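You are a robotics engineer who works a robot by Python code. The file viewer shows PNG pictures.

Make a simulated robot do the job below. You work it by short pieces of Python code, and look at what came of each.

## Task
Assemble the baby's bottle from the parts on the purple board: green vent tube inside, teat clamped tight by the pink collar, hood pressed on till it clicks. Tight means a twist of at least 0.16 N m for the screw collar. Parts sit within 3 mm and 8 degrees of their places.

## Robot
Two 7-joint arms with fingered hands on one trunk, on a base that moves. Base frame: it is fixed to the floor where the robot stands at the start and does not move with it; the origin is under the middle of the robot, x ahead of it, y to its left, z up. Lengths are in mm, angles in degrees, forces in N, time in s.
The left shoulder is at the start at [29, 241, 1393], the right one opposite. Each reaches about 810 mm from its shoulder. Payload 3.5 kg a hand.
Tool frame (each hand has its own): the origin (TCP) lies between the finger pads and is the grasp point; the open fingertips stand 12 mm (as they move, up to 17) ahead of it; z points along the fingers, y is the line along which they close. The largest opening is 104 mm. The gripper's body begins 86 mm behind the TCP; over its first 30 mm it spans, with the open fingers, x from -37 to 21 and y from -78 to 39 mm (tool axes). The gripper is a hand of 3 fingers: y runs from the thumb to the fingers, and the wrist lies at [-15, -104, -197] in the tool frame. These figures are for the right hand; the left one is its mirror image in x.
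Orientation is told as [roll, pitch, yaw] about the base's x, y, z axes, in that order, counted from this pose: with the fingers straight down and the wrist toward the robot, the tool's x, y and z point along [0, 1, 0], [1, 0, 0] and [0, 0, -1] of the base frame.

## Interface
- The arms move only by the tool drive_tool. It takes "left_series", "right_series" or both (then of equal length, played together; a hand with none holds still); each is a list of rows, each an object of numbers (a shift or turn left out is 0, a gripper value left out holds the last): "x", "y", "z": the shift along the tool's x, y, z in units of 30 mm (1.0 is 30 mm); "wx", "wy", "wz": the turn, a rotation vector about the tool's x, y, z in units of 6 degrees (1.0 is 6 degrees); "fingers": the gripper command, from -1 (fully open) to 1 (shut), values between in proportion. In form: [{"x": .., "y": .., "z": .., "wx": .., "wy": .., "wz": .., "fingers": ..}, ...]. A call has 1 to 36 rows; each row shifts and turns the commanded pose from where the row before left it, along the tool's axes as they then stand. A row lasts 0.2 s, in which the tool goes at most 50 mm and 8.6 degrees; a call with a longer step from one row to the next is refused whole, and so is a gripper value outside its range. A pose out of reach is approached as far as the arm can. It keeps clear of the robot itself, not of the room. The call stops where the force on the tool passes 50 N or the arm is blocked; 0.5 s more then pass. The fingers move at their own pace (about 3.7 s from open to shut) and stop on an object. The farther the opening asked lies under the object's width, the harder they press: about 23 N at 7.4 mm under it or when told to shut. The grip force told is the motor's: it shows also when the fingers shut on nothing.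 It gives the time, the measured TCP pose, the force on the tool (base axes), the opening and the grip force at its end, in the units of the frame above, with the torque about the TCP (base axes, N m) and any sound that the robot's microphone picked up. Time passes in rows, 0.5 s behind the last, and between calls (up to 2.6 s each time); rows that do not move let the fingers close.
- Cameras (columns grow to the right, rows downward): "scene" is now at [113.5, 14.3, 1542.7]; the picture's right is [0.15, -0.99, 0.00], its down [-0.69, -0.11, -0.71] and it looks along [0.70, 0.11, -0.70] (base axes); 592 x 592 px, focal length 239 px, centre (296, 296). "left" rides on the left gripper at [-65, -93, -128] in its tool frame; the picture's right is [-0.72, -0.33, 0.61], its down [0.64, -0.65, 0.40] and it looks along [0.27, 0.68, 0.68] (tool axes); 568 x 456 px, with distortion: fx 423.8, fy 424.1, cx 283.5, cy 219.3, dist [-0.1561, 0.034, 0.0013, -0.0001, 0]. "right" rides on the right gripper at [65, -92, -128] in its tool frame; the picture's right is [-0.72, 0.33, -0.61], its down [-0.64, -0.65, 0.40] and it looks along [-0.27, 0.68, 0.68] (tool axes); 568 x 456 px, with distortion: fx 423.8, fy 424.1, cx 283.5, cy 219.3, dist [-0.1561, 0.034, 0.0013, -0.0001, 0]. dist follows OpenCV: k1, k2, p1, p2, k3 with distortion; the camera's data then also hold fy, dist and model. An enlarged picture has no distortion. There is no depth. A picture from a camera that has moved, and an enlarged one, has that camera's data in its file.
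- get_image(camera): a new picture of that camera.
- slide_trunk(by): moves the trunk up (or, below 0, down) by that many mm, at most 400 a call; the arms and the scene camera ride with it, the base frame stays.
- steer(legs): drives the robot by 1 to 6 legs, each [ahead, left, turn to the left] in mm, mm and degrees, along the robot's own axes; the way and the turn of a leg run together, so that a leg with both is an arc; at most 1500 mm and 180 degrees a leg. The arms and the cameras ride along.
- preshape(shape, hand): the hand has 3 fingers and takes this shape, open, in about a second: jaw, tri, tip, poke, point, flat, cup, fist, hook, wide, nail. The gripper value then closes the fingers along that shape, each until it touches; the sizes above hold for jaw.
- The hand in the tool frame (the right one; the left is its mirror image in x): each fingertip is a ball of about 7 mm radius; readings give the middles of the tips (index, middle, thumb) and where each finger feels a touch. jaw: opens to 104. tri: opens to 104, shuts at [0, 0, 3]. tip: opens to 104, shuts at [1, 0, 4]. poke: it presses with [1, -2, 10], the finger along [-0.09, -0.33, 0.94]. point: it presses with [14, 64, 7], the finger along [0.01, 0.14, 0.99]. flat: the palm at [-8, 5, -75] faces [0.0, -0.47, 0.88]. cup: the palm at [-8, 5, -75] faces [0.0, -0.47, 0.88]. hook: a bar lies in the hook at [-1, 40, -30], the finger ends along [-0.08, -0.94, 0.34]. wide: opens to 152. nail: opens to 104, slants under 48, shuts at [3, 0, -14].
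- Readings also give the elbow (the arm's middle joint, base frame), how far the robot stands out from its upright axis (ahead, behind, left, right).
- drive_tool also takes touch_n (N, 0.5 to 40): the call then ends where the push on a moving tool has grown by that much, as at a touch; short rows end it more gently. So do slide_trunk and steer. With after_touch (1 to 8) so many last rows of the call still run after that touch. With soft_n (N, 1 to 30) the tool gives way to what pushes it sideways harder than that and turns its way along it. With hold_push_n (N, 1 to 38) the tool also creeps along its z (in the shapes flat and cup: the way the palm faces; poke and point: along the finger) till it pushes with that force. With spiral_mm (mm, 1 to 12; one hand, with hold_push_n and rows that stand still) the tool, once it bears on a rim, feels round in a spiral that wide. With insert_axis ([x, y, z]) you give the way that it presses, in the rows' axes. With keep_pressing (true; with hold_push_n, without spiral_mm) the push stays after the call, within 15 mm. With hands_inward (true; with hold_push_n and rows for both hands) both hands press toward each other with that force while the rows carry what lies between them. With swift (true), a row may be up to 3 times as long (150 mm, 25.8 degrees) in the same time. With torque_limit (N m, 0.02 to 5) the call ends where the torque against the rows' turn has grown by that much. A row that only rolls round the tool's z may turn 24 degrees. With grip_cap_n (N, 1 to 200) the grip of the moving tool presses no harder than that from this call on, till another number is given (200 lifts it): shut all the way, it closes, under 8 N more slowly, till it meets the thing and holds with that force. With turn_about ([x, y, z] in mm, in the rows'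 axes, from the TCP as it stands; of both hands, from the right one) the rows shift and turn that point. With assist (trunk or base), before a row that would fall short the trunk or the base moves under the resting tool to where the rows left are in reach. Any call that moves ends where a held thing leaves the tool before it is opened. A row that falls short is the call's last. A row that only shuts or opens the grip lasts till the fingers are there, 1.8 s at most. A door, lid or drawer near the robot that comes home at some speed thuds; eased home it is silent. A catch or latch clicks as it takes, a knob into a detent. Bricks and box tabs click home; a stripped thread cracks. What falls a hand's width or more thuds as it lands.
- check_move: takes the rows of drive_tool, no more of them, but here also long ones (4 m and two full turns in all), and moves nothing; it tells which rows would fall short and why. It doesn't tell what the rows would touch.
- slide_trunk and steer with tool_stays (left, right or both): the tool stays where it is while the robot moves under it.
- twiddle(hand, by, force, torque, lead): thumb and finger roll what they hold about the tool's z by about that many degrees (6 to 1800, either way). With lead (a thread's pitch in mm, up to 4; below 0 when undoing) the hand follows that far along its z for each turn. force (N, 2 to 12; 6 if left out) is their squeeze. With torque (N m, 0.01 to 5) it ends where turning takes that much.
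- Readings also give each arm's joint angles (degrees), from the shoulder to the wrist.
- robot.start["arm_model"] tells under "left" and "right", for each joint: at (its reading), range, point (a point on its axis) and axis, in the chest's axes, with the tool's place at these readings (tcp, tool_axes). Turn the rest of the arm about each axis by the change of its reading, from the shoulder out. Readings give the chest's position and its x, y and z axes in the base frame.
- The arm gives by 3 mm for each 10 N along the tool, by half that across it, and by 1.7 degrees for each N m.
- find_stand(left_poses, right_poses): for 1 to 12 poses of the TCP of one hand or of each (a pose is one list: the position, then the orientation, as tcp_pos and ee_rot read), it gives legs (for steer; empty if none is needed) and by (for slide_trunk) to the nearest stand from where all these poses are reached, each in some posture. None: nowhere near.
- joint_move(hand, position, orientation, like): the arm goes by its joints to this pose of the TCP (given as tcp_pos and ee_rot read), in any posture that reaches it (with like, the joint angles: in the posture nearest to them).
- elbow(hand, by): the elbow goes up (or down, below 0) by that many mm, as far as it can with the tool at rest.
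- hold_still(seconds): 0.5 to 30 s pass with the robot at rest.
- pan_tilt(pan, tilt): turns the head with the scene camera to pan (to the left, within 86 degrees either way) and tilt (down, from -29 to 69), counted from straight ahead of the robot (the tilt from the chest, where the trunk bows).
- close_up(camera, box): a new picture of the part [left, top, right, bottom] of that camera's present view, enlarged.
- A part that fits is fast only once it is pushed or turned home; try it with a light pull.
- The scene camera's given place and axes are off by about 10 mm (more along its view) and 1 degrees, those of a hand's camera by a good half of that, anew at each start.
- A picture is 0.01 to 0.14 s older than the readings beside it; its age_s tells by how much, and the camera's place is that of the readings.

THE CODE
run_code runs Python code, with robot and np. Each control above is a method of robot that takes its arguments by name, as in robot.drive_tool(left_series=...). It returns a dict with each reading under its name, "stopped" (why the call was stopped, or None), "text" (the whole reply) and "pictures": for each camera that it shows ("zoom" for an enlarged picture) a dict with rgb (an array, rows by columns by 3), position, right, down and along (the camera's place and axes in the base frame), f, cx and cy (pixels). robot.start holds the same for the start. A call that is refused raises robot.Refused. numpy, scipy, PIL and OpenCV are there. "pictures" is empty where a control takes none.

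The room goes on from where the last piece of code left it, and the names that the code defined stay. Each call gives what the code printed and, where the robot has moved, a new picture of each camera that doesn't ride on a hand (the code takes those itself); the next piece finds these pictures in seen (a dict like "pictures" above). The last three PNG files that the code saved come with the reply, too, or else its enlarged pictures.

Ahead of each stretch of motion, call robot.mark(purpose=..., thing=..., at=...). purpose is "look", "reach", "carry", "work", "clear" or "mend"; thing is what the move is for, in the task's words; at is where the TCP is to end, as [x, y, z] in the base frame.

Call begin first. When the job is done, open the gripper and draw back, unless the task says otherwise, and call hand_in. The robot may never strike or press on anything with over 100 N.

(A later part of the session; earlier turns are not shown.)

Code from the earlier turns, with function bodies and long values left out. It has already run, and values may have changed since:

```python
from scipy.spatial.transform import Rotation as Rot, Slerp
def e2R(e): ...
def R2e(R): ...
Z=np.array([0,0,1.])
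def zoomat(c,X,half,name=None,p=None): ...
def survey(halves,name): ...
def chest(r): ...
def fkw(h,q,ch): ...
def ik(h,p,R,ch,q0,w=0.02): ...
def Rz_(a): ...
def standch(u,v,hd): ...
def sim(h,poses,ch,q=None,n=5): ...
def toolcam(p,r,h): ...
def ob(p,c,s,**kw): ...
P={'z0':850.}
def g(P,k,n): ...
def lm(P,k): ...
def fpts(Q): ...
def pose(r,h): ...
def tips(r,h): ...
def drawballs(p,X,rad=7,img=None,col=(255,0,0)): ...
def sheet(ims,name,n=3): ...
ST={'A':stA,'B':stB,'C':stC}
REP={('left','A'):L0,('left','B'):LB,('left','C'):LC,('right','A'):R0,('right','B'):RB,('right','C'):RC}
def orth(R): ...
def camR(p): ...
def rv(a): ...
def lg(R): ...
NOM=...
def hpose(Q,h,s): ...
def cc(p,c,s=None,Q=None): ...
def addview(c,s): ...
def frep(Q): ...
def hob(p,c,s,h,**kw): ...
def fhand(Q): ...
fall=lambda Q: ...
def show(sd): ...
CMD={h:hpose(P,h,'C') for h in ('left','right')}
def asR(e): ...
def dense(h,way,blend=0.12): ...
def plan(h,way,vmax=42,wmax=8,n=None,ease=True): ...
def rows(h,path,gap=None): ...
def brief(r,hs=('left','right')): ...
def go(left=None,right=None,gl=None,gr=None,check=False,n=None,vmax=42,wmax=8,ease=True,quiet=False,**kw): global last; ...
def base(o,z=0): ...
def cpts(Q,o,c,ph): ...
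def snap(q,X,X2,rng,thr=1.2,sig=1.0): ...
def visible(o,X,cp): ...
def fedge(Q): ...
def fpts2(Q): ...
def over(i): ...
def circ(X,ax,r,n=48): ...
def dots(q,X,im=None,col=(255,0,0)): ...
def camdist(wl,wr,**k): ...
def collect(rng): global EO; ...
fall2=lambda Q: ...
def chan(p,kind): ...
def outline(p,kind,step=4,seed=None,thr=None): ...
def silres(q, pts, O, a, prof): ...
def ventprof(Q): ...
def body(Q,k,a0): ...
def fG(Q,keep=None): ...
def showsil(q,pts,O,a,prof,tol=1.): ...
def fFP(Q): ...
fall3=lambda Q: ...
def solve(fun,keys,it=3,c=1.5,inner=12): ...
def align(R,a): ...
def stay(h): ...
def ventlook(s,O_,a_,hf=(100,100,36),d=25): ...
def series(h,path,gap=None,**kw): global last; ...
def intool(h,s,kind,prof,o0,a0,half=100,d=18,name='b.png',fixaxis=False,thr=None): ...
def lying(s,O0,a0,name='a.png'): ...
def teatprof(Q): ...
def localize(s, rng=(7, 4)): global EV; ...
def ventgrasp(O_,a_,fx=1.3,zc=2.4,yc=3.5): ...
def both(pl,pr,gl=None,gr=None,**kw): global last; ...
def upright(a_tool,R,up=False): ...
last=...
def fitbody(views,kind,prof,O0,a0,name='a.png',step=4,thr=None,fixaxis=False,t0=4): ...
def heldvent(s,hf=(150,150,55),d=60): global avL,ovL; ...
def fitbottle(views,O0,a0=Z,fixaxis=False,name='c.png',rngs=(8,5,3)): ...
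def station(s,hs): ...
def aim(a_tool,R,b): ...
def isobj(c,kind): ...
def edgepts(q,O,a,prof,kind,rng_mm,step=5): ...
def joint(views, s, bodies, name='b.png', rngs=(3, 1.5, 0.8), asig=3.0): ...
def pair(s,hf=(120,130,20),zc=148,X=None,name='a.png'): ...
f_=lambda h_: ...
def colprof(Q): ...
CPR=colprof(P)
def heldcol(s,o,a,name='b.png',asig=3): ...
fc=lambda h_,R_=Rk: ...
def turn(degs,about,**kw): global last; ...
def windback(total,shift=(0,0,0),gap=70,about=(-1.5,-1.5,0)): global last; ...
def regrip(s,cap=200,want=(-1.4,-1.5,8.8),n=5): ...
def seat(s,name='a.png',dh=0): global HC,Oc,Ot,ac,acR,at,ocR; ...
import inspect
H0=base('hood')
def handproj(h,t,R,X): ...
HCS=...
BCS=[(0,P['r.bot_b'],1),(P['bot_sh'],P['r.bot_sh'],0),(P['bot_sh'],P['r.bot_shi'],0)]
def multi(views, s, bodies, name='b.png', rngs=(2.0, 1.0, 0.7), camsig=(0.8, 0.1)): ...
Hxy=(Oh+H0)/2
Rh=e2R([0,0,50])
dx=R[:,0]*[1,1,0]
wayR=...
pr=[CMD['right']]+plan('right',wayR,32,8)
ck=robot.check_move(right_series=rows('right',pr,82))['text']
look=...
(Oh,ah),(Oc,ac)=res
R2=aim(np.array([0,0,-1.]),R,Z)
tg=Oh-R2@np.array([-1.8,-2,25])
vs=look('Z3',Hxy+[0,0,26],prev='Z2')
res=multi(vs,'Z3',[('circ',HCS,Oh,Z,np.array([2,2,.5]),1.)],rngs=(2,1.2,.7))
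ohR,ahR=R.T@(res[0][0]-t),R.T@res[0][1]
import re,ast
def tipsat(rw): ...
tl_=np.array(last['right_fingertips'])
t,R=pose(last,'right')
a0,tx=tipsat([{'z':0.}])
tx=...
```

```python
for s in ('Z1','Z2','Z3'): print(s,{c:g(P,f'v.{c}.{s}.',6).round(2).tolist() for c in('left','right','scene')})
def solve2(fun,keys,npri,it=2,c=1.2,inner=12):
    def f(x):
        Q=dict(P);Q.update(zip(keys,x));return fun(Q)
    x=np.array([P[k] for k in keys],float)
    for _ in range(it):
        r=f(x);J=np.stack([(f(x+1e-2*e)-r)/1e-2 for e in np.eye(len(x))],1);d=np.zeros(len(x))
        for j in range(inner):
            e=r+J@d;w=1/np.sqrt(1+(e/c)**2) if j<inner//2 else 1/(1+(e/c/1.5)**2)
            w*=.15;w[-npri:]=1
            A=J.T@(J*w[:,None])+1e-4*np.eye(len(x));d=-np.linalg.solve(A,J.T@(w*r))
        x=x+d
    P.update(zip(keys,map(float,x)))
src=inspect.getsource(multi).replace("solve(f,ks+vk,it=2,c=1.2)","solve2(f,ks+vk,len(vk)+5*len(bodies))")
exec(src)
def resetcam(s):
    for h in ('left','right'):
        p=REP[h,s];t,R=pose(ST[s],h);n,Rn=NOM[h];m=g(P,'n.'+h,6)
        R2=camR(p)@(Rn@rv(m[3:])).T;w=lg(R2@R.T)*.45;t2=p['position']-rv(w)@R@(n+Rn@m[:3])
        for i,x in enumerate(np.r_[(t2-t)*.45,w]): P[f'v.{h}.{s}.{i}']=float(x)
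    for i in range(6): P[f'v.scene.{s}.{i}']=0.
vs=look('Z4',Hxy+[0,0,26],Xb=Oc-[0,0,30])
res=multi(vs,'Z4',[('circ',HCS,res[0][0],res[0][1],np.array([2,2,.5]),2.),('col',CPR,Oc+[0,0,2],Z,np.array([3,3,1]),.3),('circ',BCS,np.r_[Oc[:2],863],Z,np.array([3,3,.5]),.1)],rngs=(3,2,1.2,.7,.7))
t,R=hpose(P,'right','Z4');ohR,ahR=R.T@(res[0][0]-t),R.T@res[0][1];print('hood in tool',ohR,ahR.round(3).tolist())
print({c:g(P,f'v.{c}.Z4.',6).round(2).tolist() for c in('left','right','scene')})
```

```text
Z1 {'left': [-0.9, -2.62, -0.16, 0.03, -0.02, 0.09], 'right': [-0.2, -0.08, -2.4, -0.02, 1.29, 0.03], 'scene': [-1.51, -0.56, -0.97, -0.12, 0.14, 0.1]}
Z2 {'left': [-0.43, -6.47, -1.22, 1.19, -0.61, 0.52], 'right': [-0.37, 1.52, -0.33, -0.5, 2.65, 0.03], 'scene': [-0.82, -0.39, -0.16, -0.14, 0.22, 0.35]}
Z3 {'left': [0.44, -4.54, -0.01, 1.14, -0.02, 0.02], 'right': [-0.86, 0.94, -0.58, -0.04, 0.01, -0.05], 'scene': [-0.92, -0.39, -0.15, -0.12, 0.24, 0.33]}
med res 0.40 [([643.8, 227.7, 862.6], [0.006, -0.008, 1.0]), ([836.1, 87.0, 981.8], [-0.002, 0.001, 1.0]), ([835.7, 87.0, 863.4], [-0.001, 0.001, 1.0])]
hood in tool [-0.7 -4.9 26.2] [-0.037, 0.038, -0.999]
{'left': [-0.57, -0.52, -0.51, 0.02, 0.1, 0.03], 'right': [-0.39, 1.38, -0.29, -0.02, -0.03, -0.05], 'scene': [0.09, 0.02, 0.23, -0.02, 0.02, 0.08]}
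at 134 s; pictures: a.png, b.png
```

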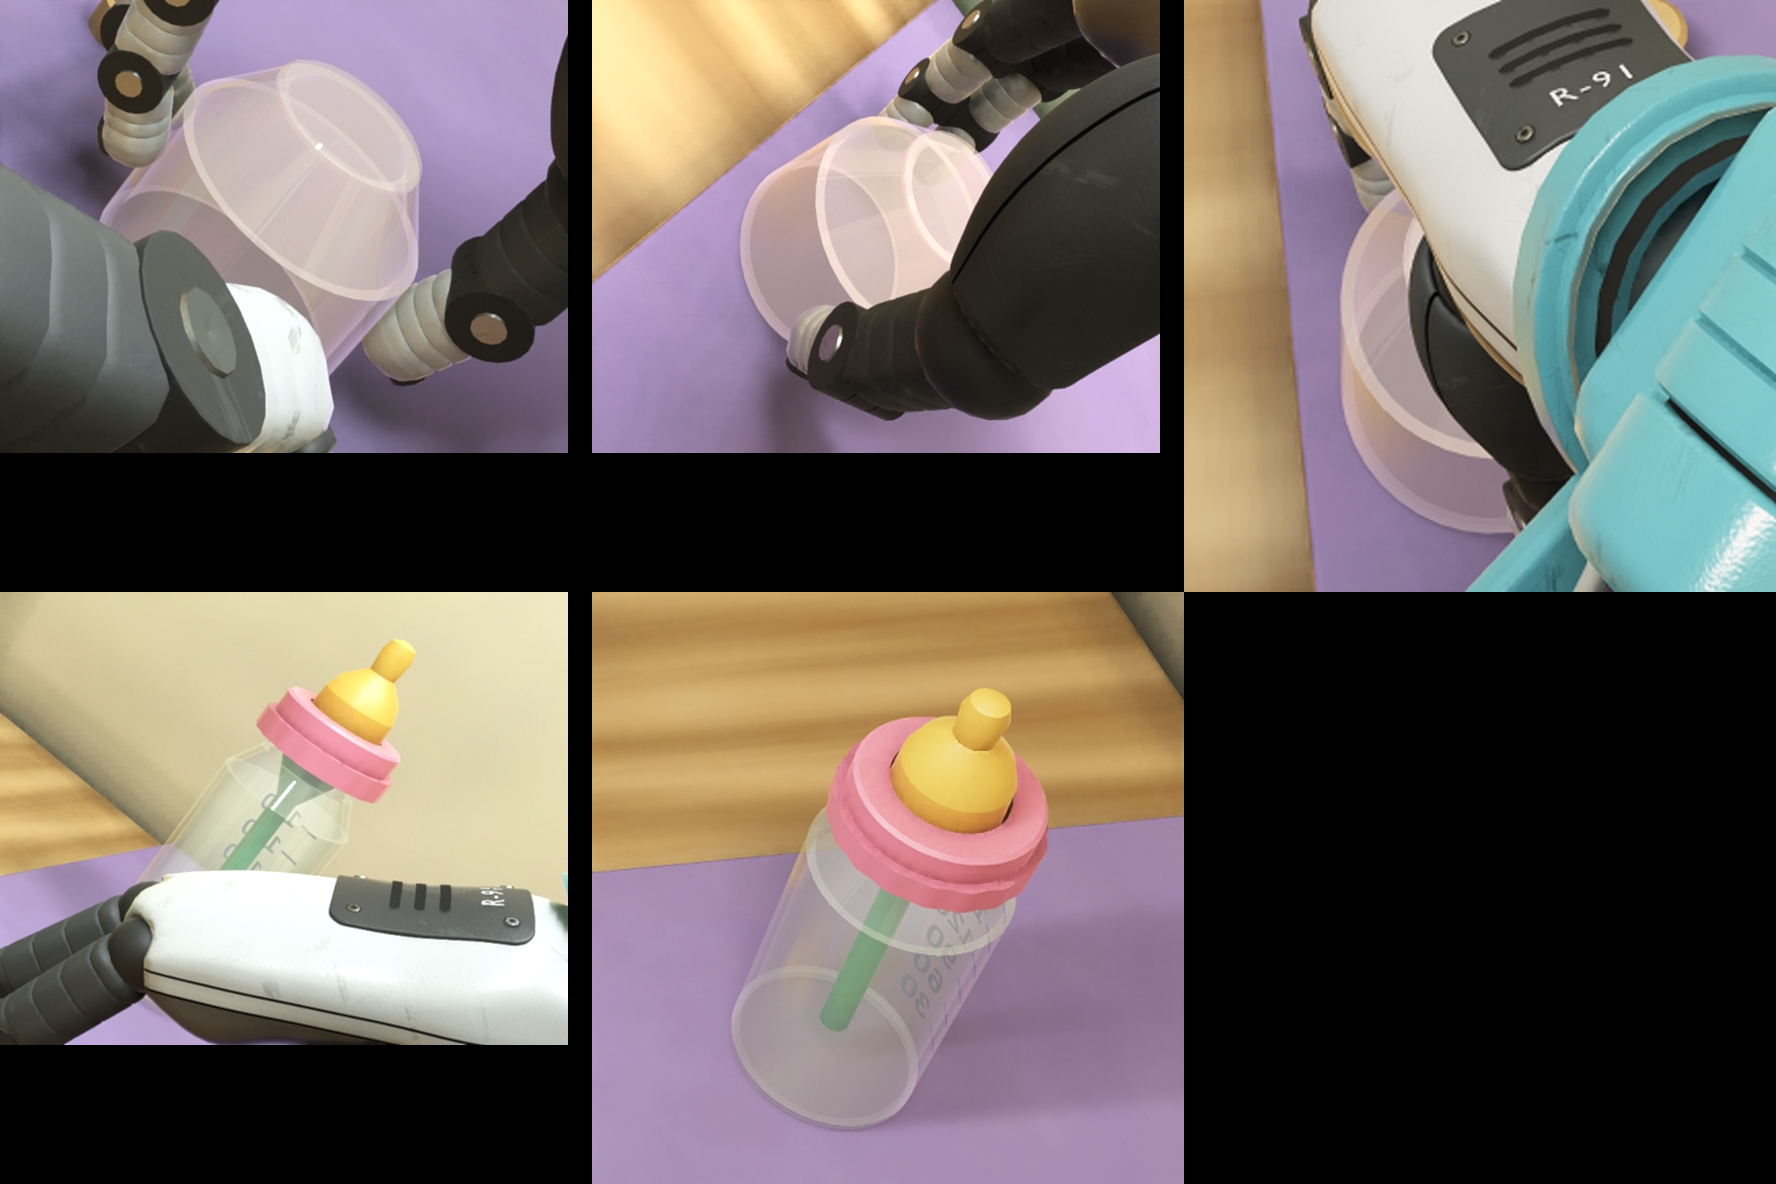

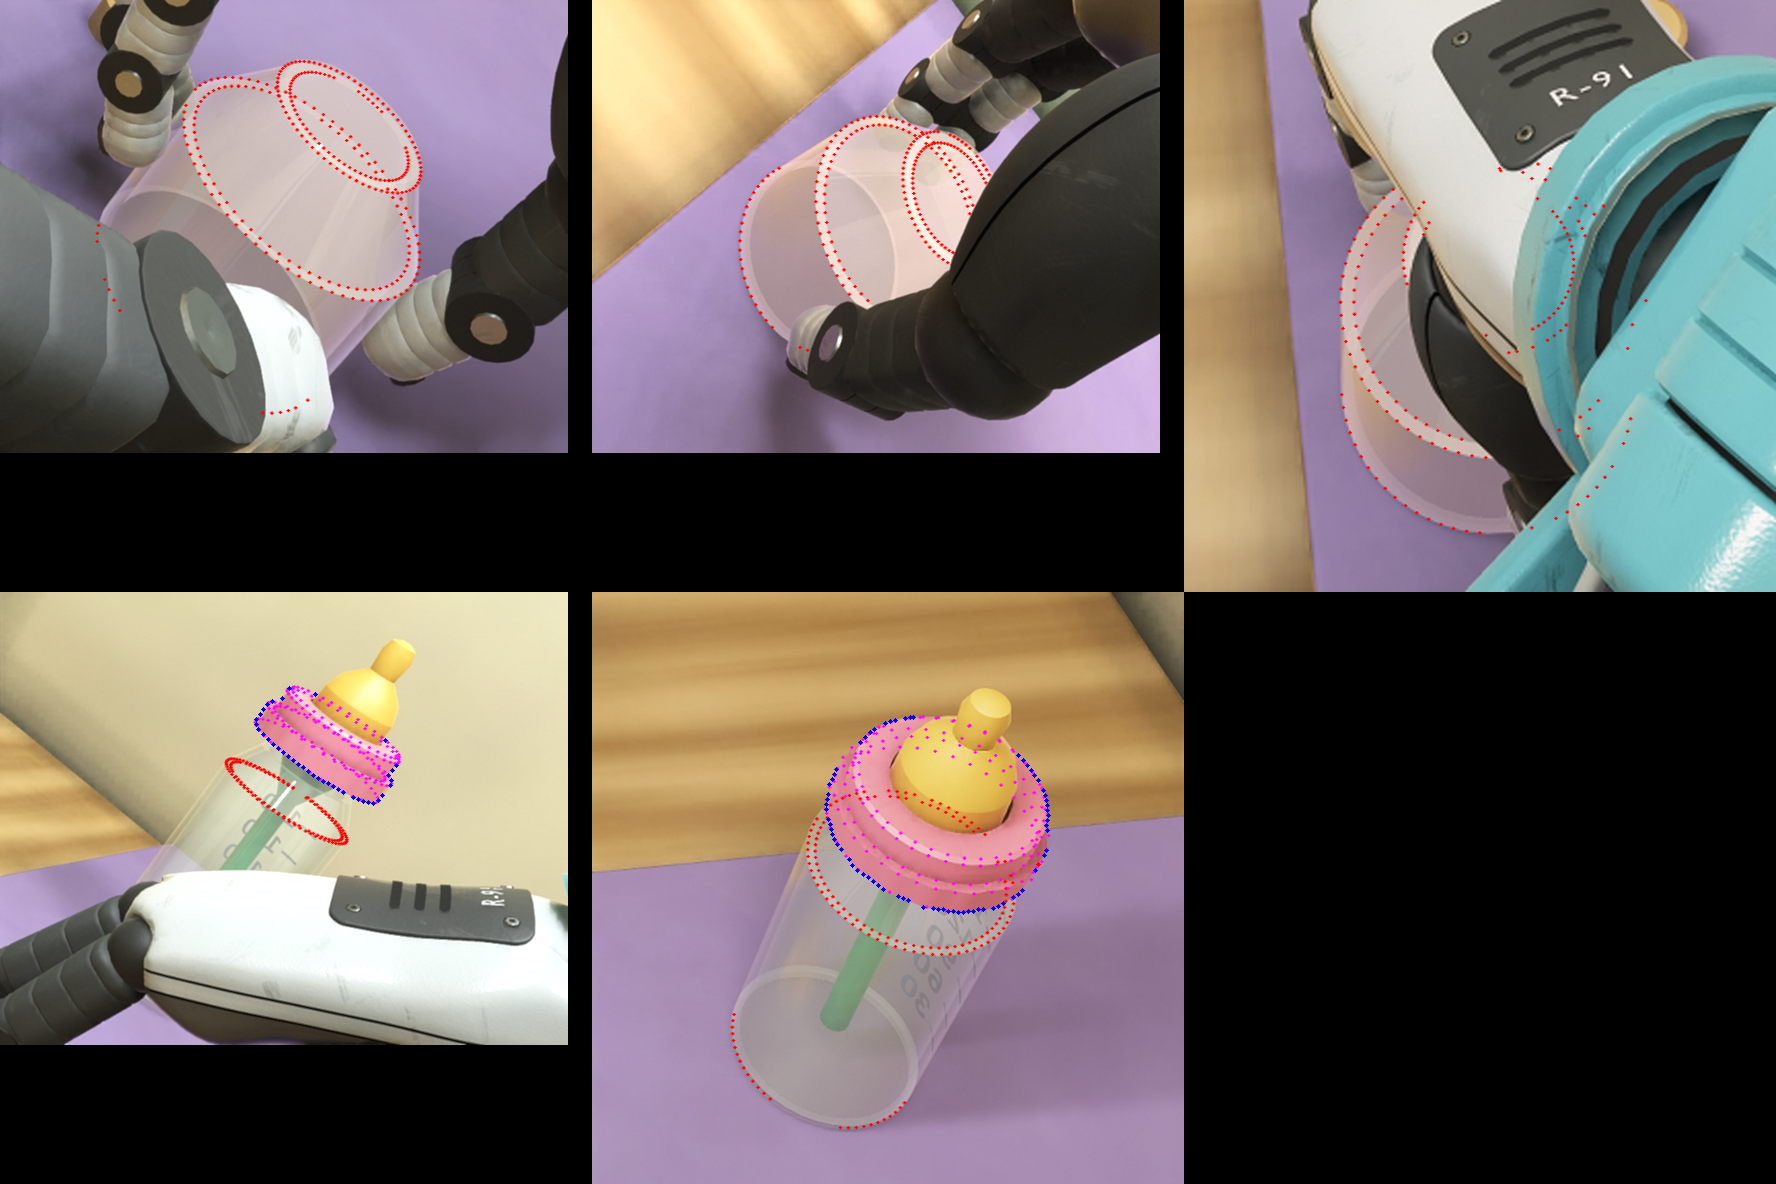

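```python
(Oh,ah),(Oc,ac),(Ob,_)=res
t,R=CMD['right']=hpose(P,'right','Z4')
Rb=aim(ahR,e2R([0,0,47]),Z)
def hp(X,S): return (np.array(X,float)-S@ohR,S)
sl=Slerp([0,1],Rot.from_matrix([R,Rb]));Bc=Oc[:2]
way=[hp(Oh+[0,0,30],R),hp(Oh+[15,-11,75],sl(.2).as_matrix()),hp([705,183,1005],sl(.5).as_matrix()),hp([765,139,1050],sl(.8).as_matrix()),hp([812,105,1060],Rb),hp([*(Bc+[-5,4]),1056],Rb),hp([*Bc,1042],Rb)]
p1=plan('right',way,32,8)
p1+=[hp([*Bc,z],Rb) for z in (1028,1017,1011)]
sim('right',[(str(i),*w) for i,w in enumerate(way[2:]+p1[-1:])],chest(last))
ck=robot.check_move(right_series=rows('right',p1))['text'];print(len(p1),ck)
if ck.startswith('every row'):
    robot.mark(purpose='carry',thing='hood',at=[float(x) for x in hp([*Bc,1000],Rb)[0]])
    r=series('right',p1)
    def lookhood(s,name='b.png',rngs=(2.5,1.5,1,.7)):
        global Oh,ah,Oc,ac,ohR,ahR,vs
        vs=look(s,np.r_[Bc,1012],hh=(55,170,22))
        t,R=hpose(P,'right',s)
        (Oh,ah),(Oc,ac),(Ob_,ab_)=multi(vs,s,[('circ',HCS,t+R@ohR,R@ahR,1.5,2.),('col',CPR,Oc,Z,np.array([2,2,1]),.5),('circ',BCS[1:],Ob,Z,np.array([2,2,.5]),.3)],rngs=rngs,name=name)
        t,R=hpose(P,'right',s);ohR,ahR=R.T@(Oh-t),R.T@ah
        print('hood in tool',ohR,ahR.round(3).tolist(),'hood-collar',Oh-Oc,'hood-bottle',Oh-Ob_-120*ab_)
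        print({c:g(P,f'v.{c}.{s}.',6).round(2).tolist() for c in('left','right','scene')})
    lookhood('Z5')
```

```text
right 0 err 0.0 [ 38.  15. -45. 124.  19. -99.  30.] elb [ 430. -465. 1058.] wr [ 575. -294. 1225.]
right 1 err 0.0 [  43.   20.  -34.  123.   31. -101.   24.] elb [ 440. -502. 1085.] wr [ 598. -362. 1270.]
right 2 err 0.0 [ 45.  25. -28. 117.  37. -98.  17.] elb [ 434. -527. 1099.] wr [ 616. -416. 1280.]
right 3 err 0.0 [ 44.  27. -26. 115.  39. -95.  14.] elb [ 427. -536. 1101.] wr [ 623. -438. 1276.]
right 4 err 0.0 [ 42.  28. -26. 114.  38. -93.  13.] elb [ 419. -538. 1096.] wr [ 625. -445. 1262.]
right 5 err 0.0 [ 38.  28. -27. 112.  36. -88.  12.] elb [ 405. -535. 1084.] wr [ 625. -445. 1231.]
16 every row is in reach
right fingertips at the last pose, as now bent (base frame): [[853.0, 118.0, 1036.0], [865.0, 106.0, 1036.0], [813.0, 66.0, 1034.0]]
t 137.9 stopped: None
  right [ 836.3   91.7 1037.7] [-2.2, -1.9, 47.0] dcmd [-1.2  0.8  0.4] [-0.3  0.1 -0. ] F [0.1, -0.8, -0.4] T [0.02, 0.0, 0.01] gap 45.0 grip 24.1
     q [38.1, 27.3, -26.3, 112.3, 35.6, -88.6, 11.0] elbow uv [ 406.3 -529.6 1080. ] tips [[5.5, 29.4, 3.5], [-10.2, 28.6, 4.0], [0.3, -34.9, 2.8]]
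  chest [327.2, 79.4, 1294.8]
  * right_touch: [[3.5, 25.5, 4.0], [-8.8, 24.3, 4.0], [0.0, -31.2, 2.0]]
  * right joints allow a turn about the tool's z of: [60.0, -180.0]
med res 0.48 [([835.7, 87.8, 1009.9], [-0.006, -0.002, 1.0]), ([835.4, 86.9, 982.1], [-0.004, 0.001, 1.0]), ([835.4, 86.4, 863.7], [-0.005, 0.004, 1.0])]
hood in tool [-0.6 -4.3 26.4] [-0.035, 0.028, -0.999] hood-collar [ 0.3  0.9 27.8] hood-bottle [ 0.9  0.9 26.2]
{'left': [-1.07, 0.34, -0.17, 0.03, 0.07, -0.07], 'right': [0.48, -0.34, -1.3, 0.05, -0.04, 0.03], 'scene': [-0.07, 0.56, 0.15, -0.04, 0.02, -0.0]}
at 138 s; pictures: scene, a.png, b.png
```

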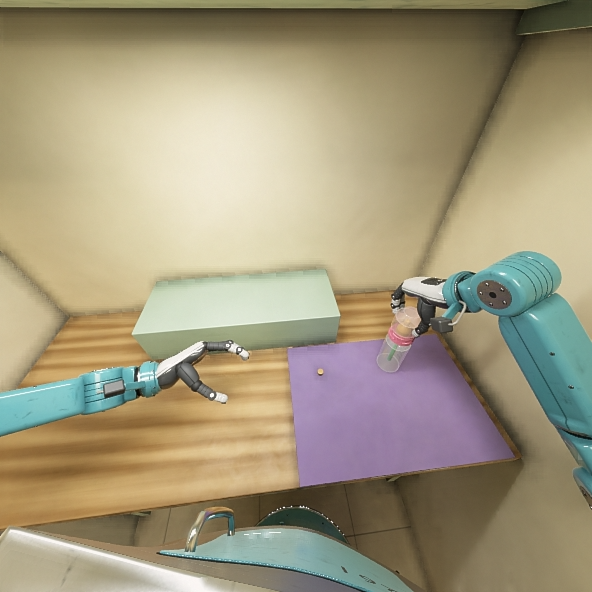

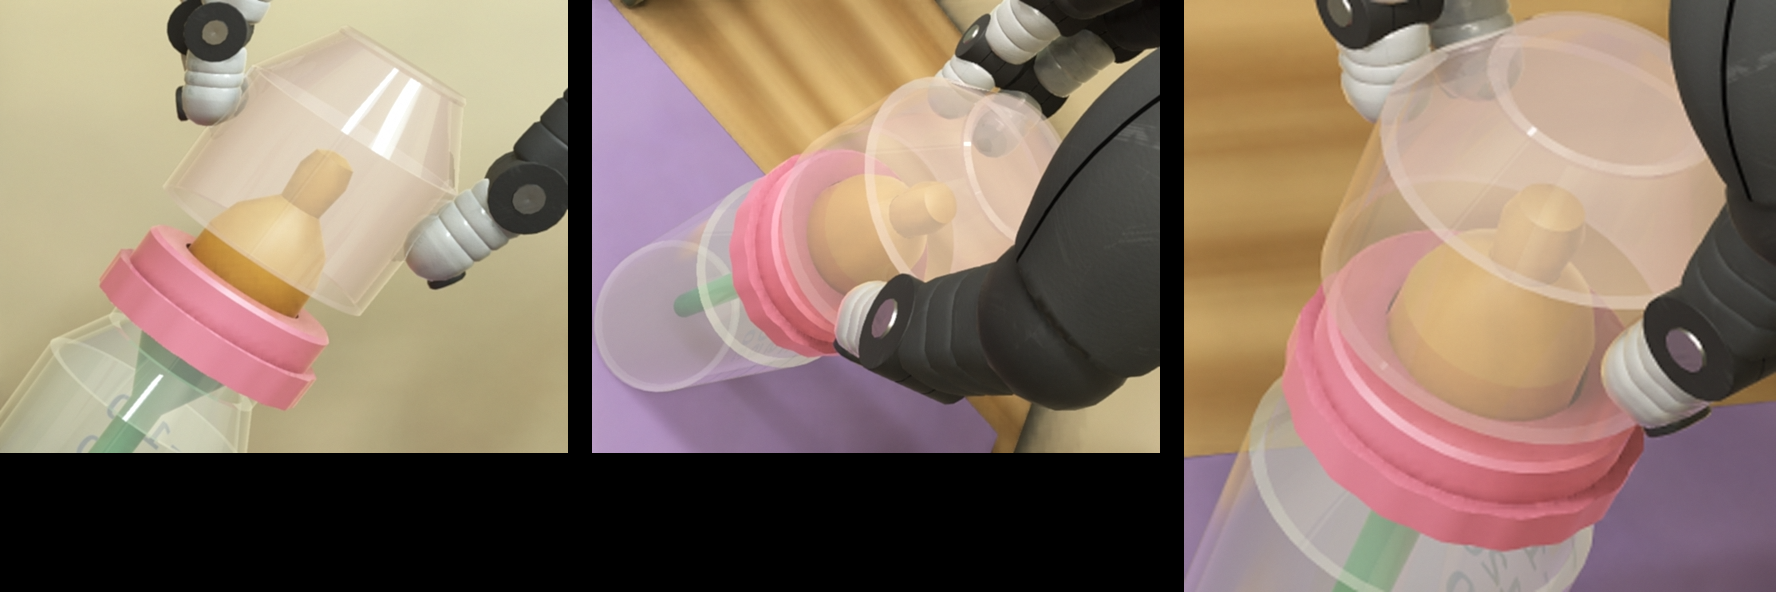

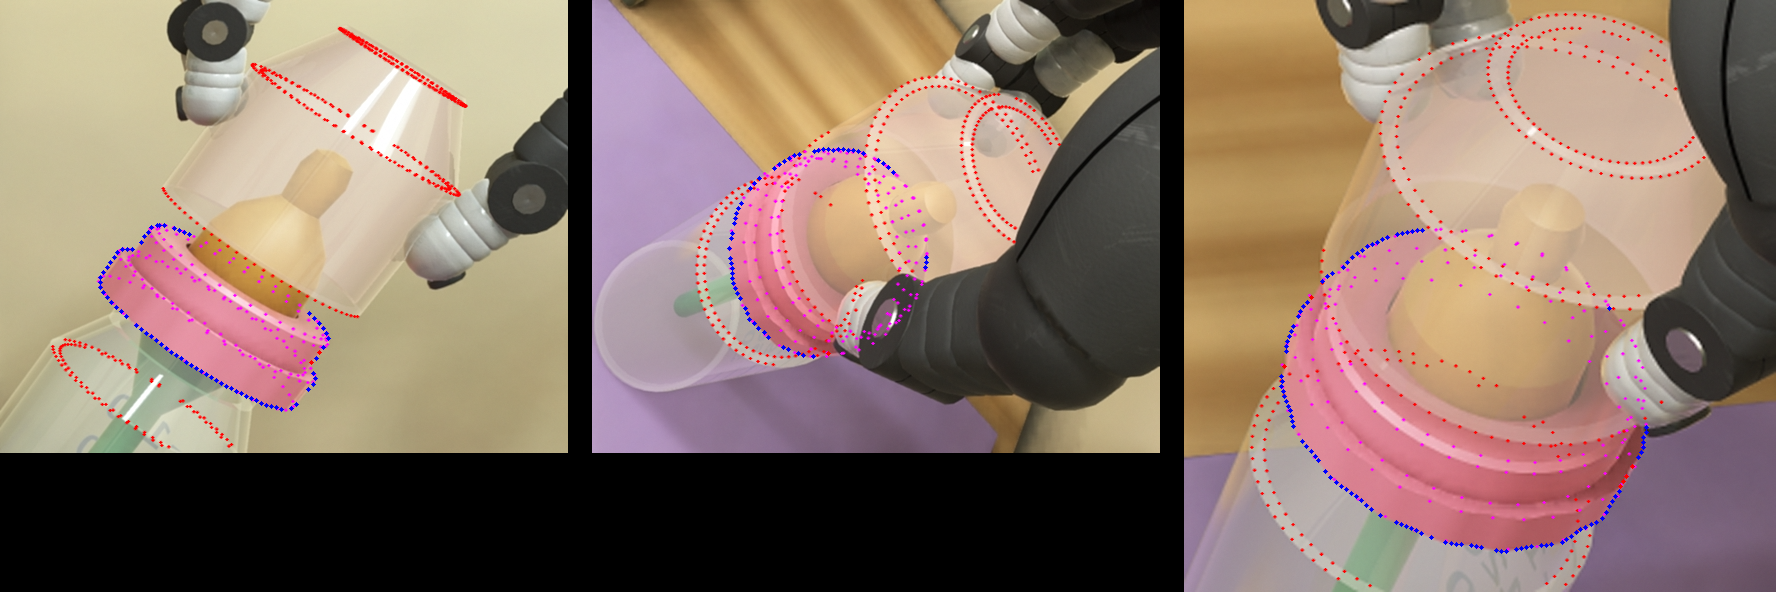

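```python
t,R=CMD['right']=hpose(P,'right','Z5')
dxy=np.array([-.4,-.9,0])
p2=[(t+dxy*min(1,(i+1)/2)-[0,0,z],R) for i,z in enumerate((3,6,8.5,11,13,15,17,19,21))]
robot.mark(purpose='work',thing='hood',at=[float(x) for x in t+dxy-[0,0,19.3]])
r=series('right',p2,touch_n=4)
lookhood('Z6')
```

```text
t 140.0 stopped: None
  right [ 836.5   90.2 1018.7] [-2.2, -2.1, 47.1] dcmd [ 0.1 -0.3  3.3] [ 0.1 -0.1  0.1] F [0.0, 0.5, 3.0] T [0.0, 0.01, -0.02] gap 45.0 grip 23.1
     q [35.8, 27.6, -26.6, 111.5, 34.5, -85.6, 10.3] elbow uv [ 396.9 -529.9 1075.9] tips [[5.5, 29.4, 3.5], [-10.2, 28.6, 4.0], [0.3, -34.9, 2.8]]
  chest [326.9, 79.4, 1294.8]
  * right_touch: [[3.9, 25.2, 4.2], [-9.1, 25.4, 4.0], [0.4, -30.2, 3.3]]
  * right joints allow a turn about the tool's z of: [90.0, -180.0]
  * heard: snap
med res 0.44 [([836.1, 86.9, 991.6], [-0.008, -0.001, 1.0]), ([836.1, 86.4, 981.9], [-0.002, 0.002, 1.0]), ([836.0, 86.2, 863.7], [-0.005, 0.004, 1.0])]
hood in tool [-0.6 -4.5 26.2] [-0.034, 0.031, -0.999] hood-collar [0.  0.5 9.7] hood-bottle [0.6 0.3 7.8]
{'left': [-1.21, 0.45, -0.35, 0.02, 0.04, -0.08], 'right': [0.78, 0.38, -0.81, 0.0, -0.06, 0.06], 'scene': [0.23, 0.33, 0.06, -0.04, 0.05, -0.0]}
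at 140 s; pictures: scene, a.png, b.png
```

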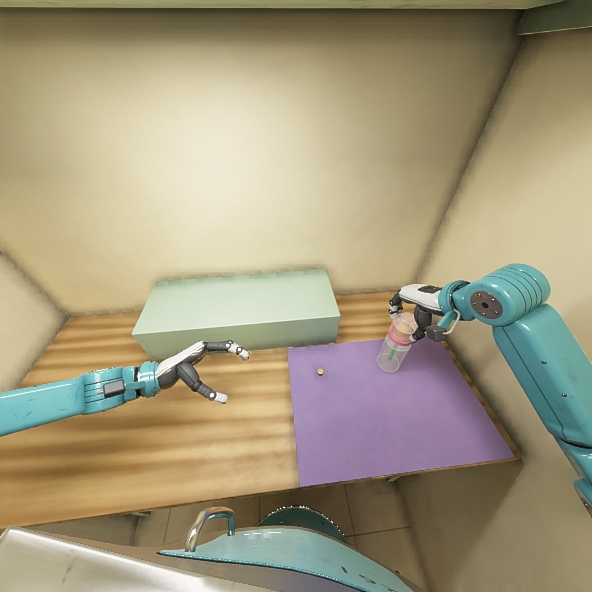

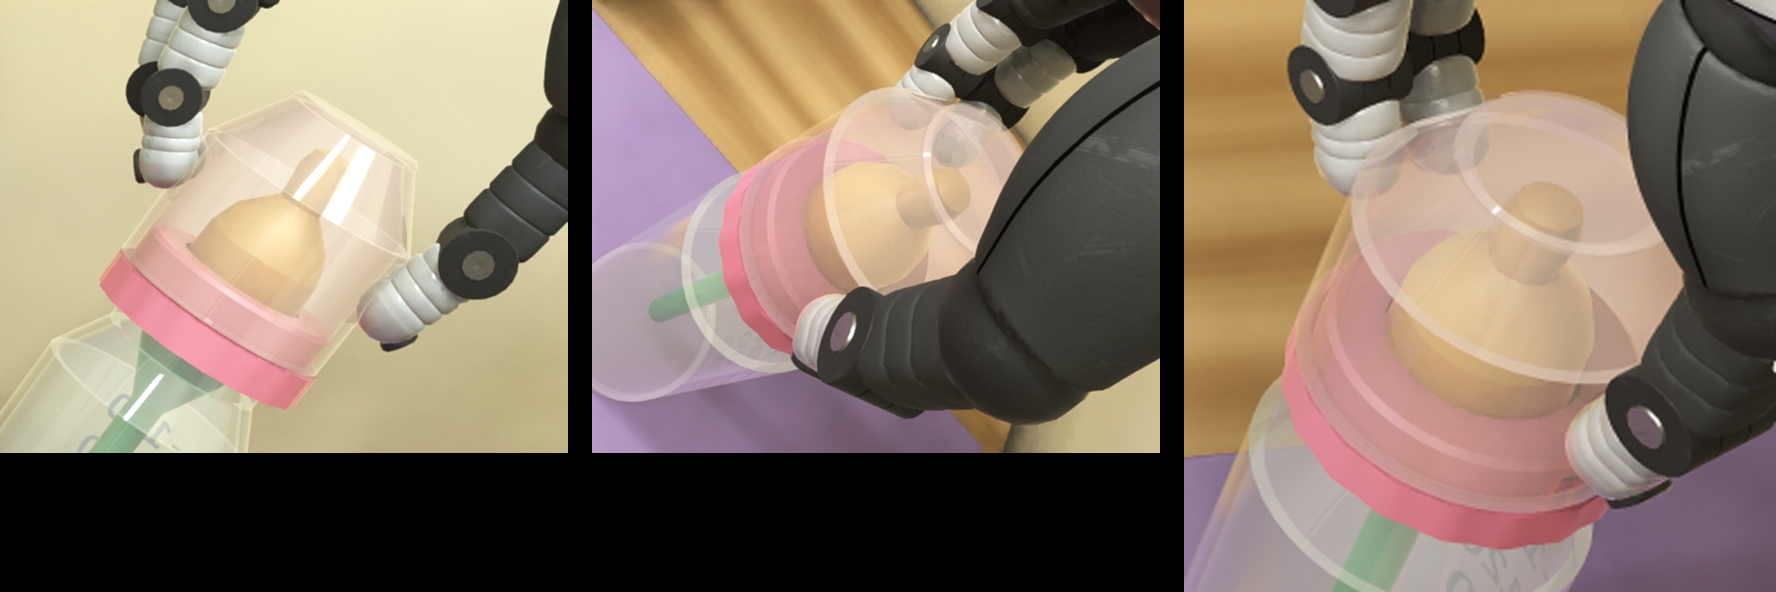

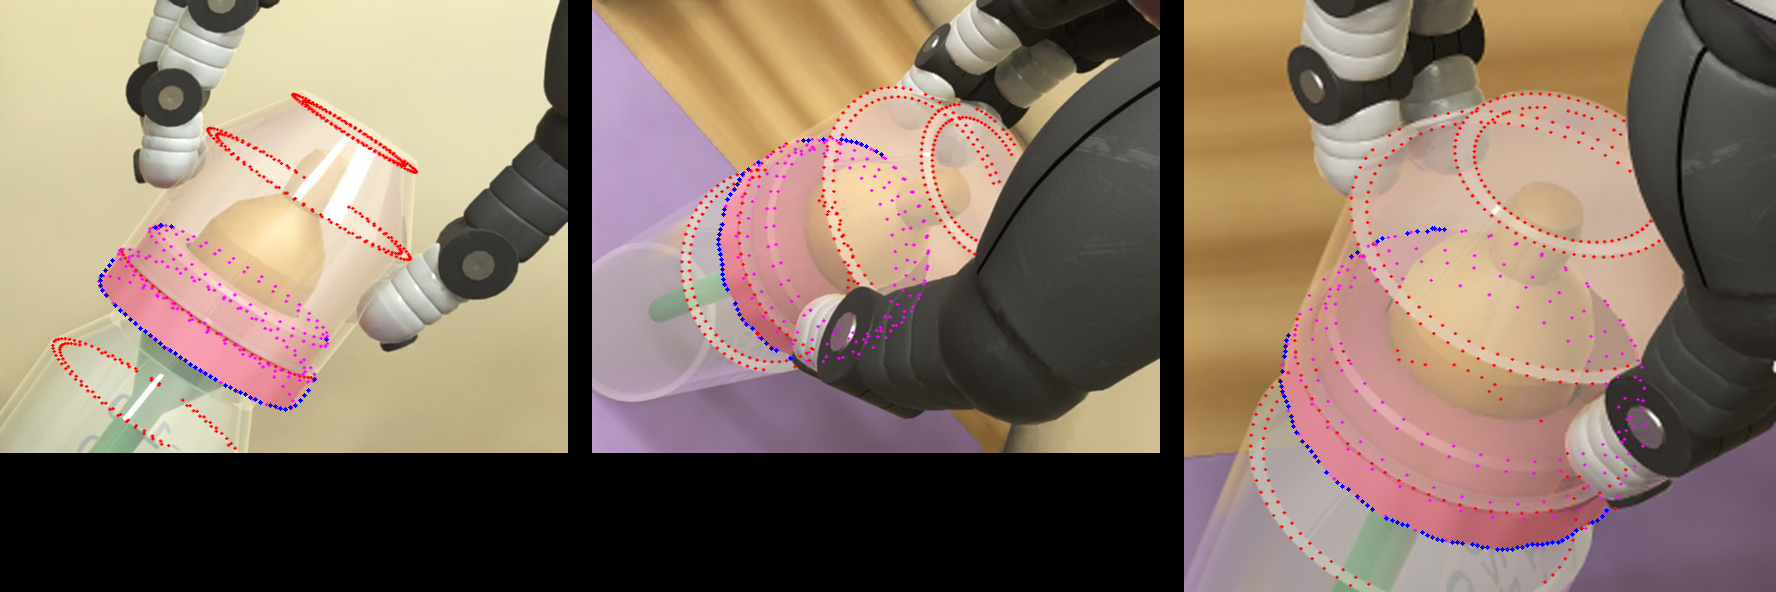

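```python
z6=vs
t,R=CMD['right']
robot.mark(purpose='work',thing='hood',at=[float(x) for x in t])
r=series('right',[(t-[0,0,z],R) for z in (1.5,3,4.5)],touch_n=9)
lookhood('Z7',name=None)
sheet([z6[0][1]['rgb'],vs[0][1]['rgb'],vs[2][1]['rgb']],'a.png')
```

```text
t 140.9 stopped: None
  right [ 838.3   90.8 1017.8] [-2.3, -2.2, 47.0] dcmd [1.9 0.3 6.9] [ 0.1 -0.2 -0. ] F [1.5, -0.4, 8.5] T [-0.05, 0.06, 0.0] gap 44.8 grip 22.8
     q [35.5, 27.6, -26.7, 111.6, 34.1, -85.4, 10.5] elbow uv [ 393.7 -529.3 1076.5] tips [[5.5, 29.4, 3.5], [-10.2, 28.6, 4.0], [0.3, -34.9, 2.8]]
  chest [326.6, 79.4, 1294.9]
  * right_touch: [[3.8, 24.7, 3.8], [-8.6, 25.0, 3.7], [0.1, -29.7, 3.7]]
  * right joints allow a turn about the tool's z of: [90.0, -180.0]
med res 0.43 [([836.3, 86.5, 990.6], [-0.008, 0.001, 1.0]), ([836.6, 86.5, 981.8], [-0.004, -0.001, 1.0]), ([836.7, 86.1, 863.7], [-0.006, 0.005, 1.0])]
hood in tool [-0.6 -4.5 25.6] [-0.034, 0.034, -0.999] hood-collar [-0.3  0.   8.8] hood-bottle [ 0.3 -0.2  6.9]
{'left': [-1.36, 0.94, -0.14, -0.01, 0.01, -0.05], 'right': [-0.81, -0.52, -1.45, 0.02, -0.05, 0.08], 'scene': [0.45, -0.03, 0.2, 0.0, 0.04, 0.0]}
at 141 s; pictures: scene, a.png
```

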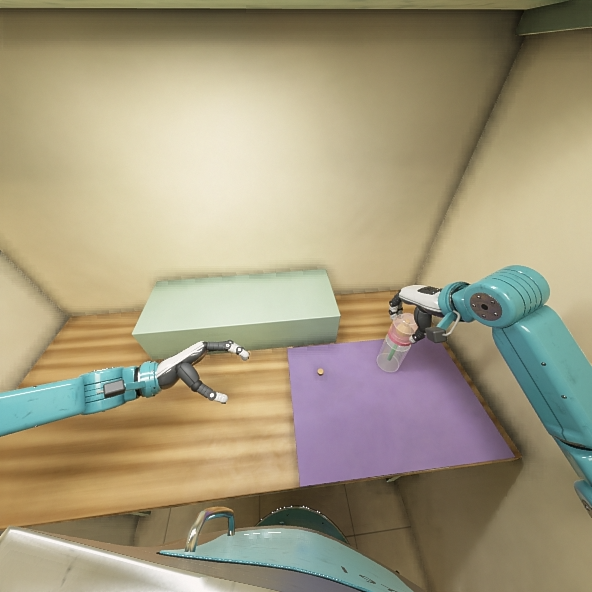

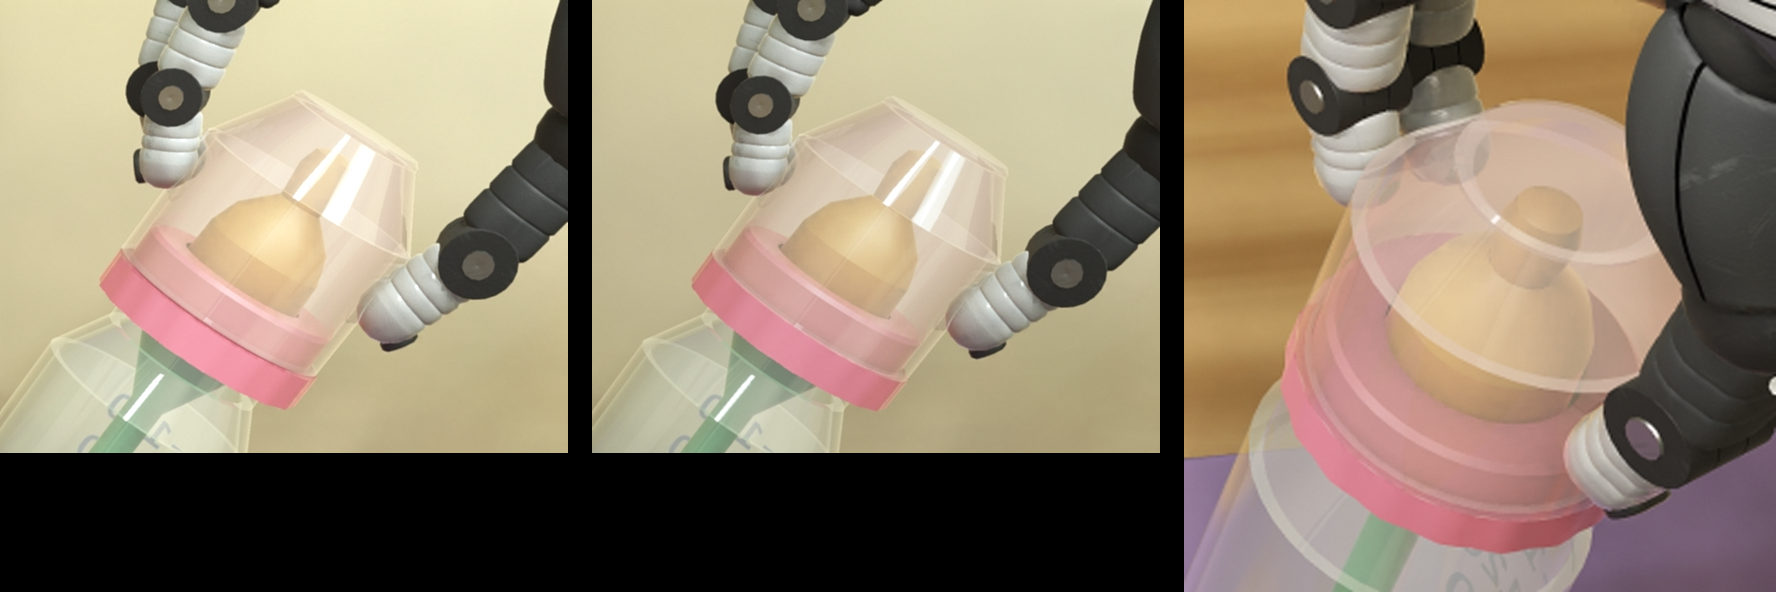

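```python
z7=vs
t,R=CMD['right'];tpress=t.copy()
robot.mark(purpose='work',thing='hood',at=[float(x) for x in t+[0,0,12]])
r=series('right',[(t+[0,0,z],R) for z in (3,6,9,12)])
Oc=Oc+[0,0,6];Ob0=Ob.copy();Ob=Ob+[0,0,6]
lookhood('Z8',name=None)
sheet([z7[0][1]['rgb'],vs[0][1]['rgb'],zoomat('left',np.r_[Bc,950],110)['rgb']],'a.png')
```

```text
t 142.0 stopped: None
  right [ 835.7   89.8 1023.7] [-2.3, -2.1, 47.0] dcmd [-0.7 -0.7  0.8] [ 0.  -0.2 -0. ] F [0.5, 1.0, -1.0] T [0.01, -0.02, 0.0] gap 44.7 grip 23.3
     q [36.3, 27.6, -26.5, 112.1, 34.6, -86.5, 10.8] elbow uv [ 398.  -529.5 1077.3] tips [[5.5, 29.4, 3.5], [-10.2, 28.6, 4.0], [0.3, -34.9, 2.8]]
  chest [327.2, 79.5, 1294.8]
  * right_touch: [[4.1, 25.0, 3.2], [-9.0, 24.9, 4.6], [0.4, -30.0, 3.1]]
  * right joints allow a turn about the tool's z of: [90.0, -180.0]
med res 0.49 [([834.5, 86.7, 997.5], [-0.013, -0.001, 1.0]), ([835.6, 86.9, 987.5], [-0.006, -0.001, 1.0]), ([835.8, 86.9, 869.4], [-0.007, 0.002, 1.0])]
hood in tool [-0.4 -4.8 25.7] [-0.033, 0.029, -0.999] hood-collar [-1.1 -0.2 10. ] hood-bottle [-0.5 -0.5  8.2]
{'left': [-0.19, -0.36, 0.09, -0.02, 0.07, -0.06], 'right': [0.33, 0.73, -0.35, -0.02, -0.13, 0.05], 'scene': [0.17, -0.08, -0.42, -0.0, 0.01, 0.02]}
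at 142 s; pictures: scene, a.png
```

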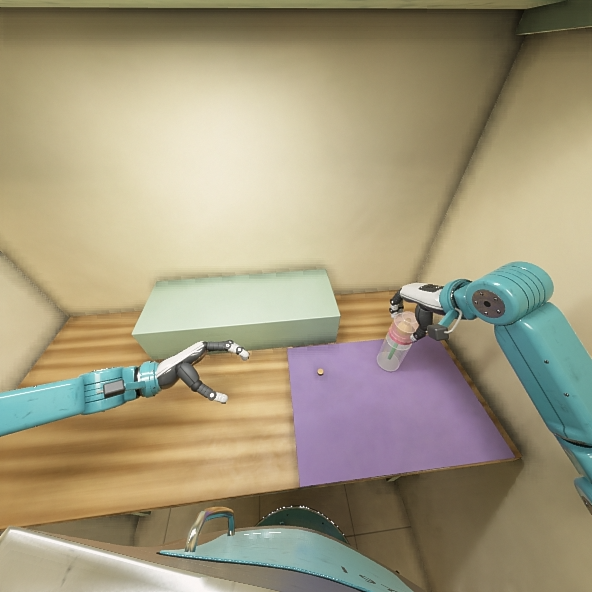

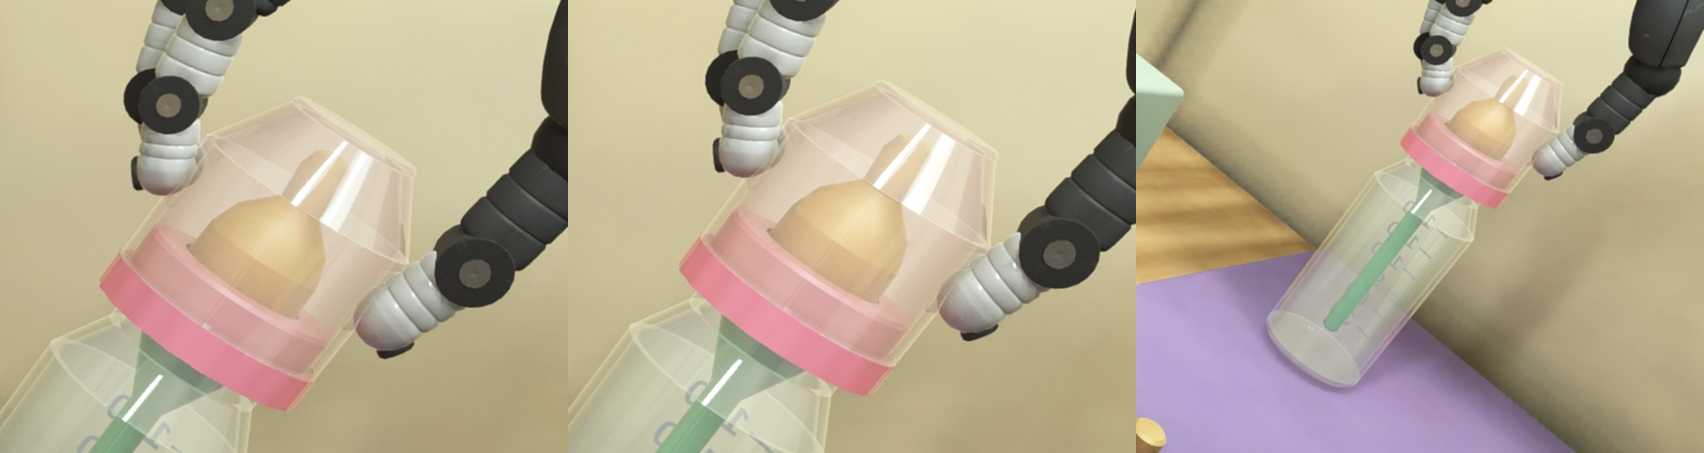

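```python
t,R=CMD['right']
robot.mark(purpose='carry',thing='bottle',at=[float(x) for x in t-[0,0,6]])
r=series('right',[(t-[0,0,z],R) for z in (3,5.3,7)])
Oc=Oc-[0,0,5.7];Ob=Ob0
lookhood('Z9',name=None)
sheet([vs[0][1]['rgb'],zoomat('left',np.r_[Bc,950],110)['rgb'],zoomat('scene',np.r_[Bc,950],40)['rgb']],'a.png')
```

```text
t 142.9 stopped: None
  right [ 836.9   90.5 1018.3] [-2.3, -2.2, 47.2] dcmd [0.5 0.  2.4] [ 0.1 -0.2  0.2] F [1.4, 0.1, 2.3] T [0.04, 0.04, 0.01] gap 44.8 grip 23.2
     q [35.6, 27.6, -26.7, 111.7, 34.2, -85.5, 10.5] elbow uv [ 395.2 -530.  1075.5] tips [[5.5, 29.4, 3.5], [-10.2, 28.6, 4.0], [0.3, -34.9, 2.8]]
  chest [327.1, 79.5, 1294.8]
  * right_touch: [[4.1, 25.4, 4.2], [-8.8, 25.0, 3.9], [0.2, -30.0, 2.8]]
  * right joints allow a turn about the tool's z of: [90.0, -180.0]
med res 0.47 [([835.9, 87.0, 991.1], [-0.015, 0.004, 1.0]), ([836.1, 87.5, 982.1], [-0.004, -0.003, 1.0]), ([836.1, 87.3, 863.9], [-0.005, 0.003, 1.0])]
hood in tool [-0.9 -4.7 26.1] [-0.028, 0.031, -0.999] hood-collar [-0.1 -0.5  9. ] hood-bottle [ 0.5 -0.7  7.2]
{'left': [-0.87, 0.63, -0.26, 0.03, 0.08, -0.04], 'right': [0.04, 0.57, -1.07, -0.04, -0.07, -0.02], 'scene': [0.01, 0.26, 0.22, -0.01, 0.01, -0.01]}
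at 143 s; pictures: scene, a.png
```

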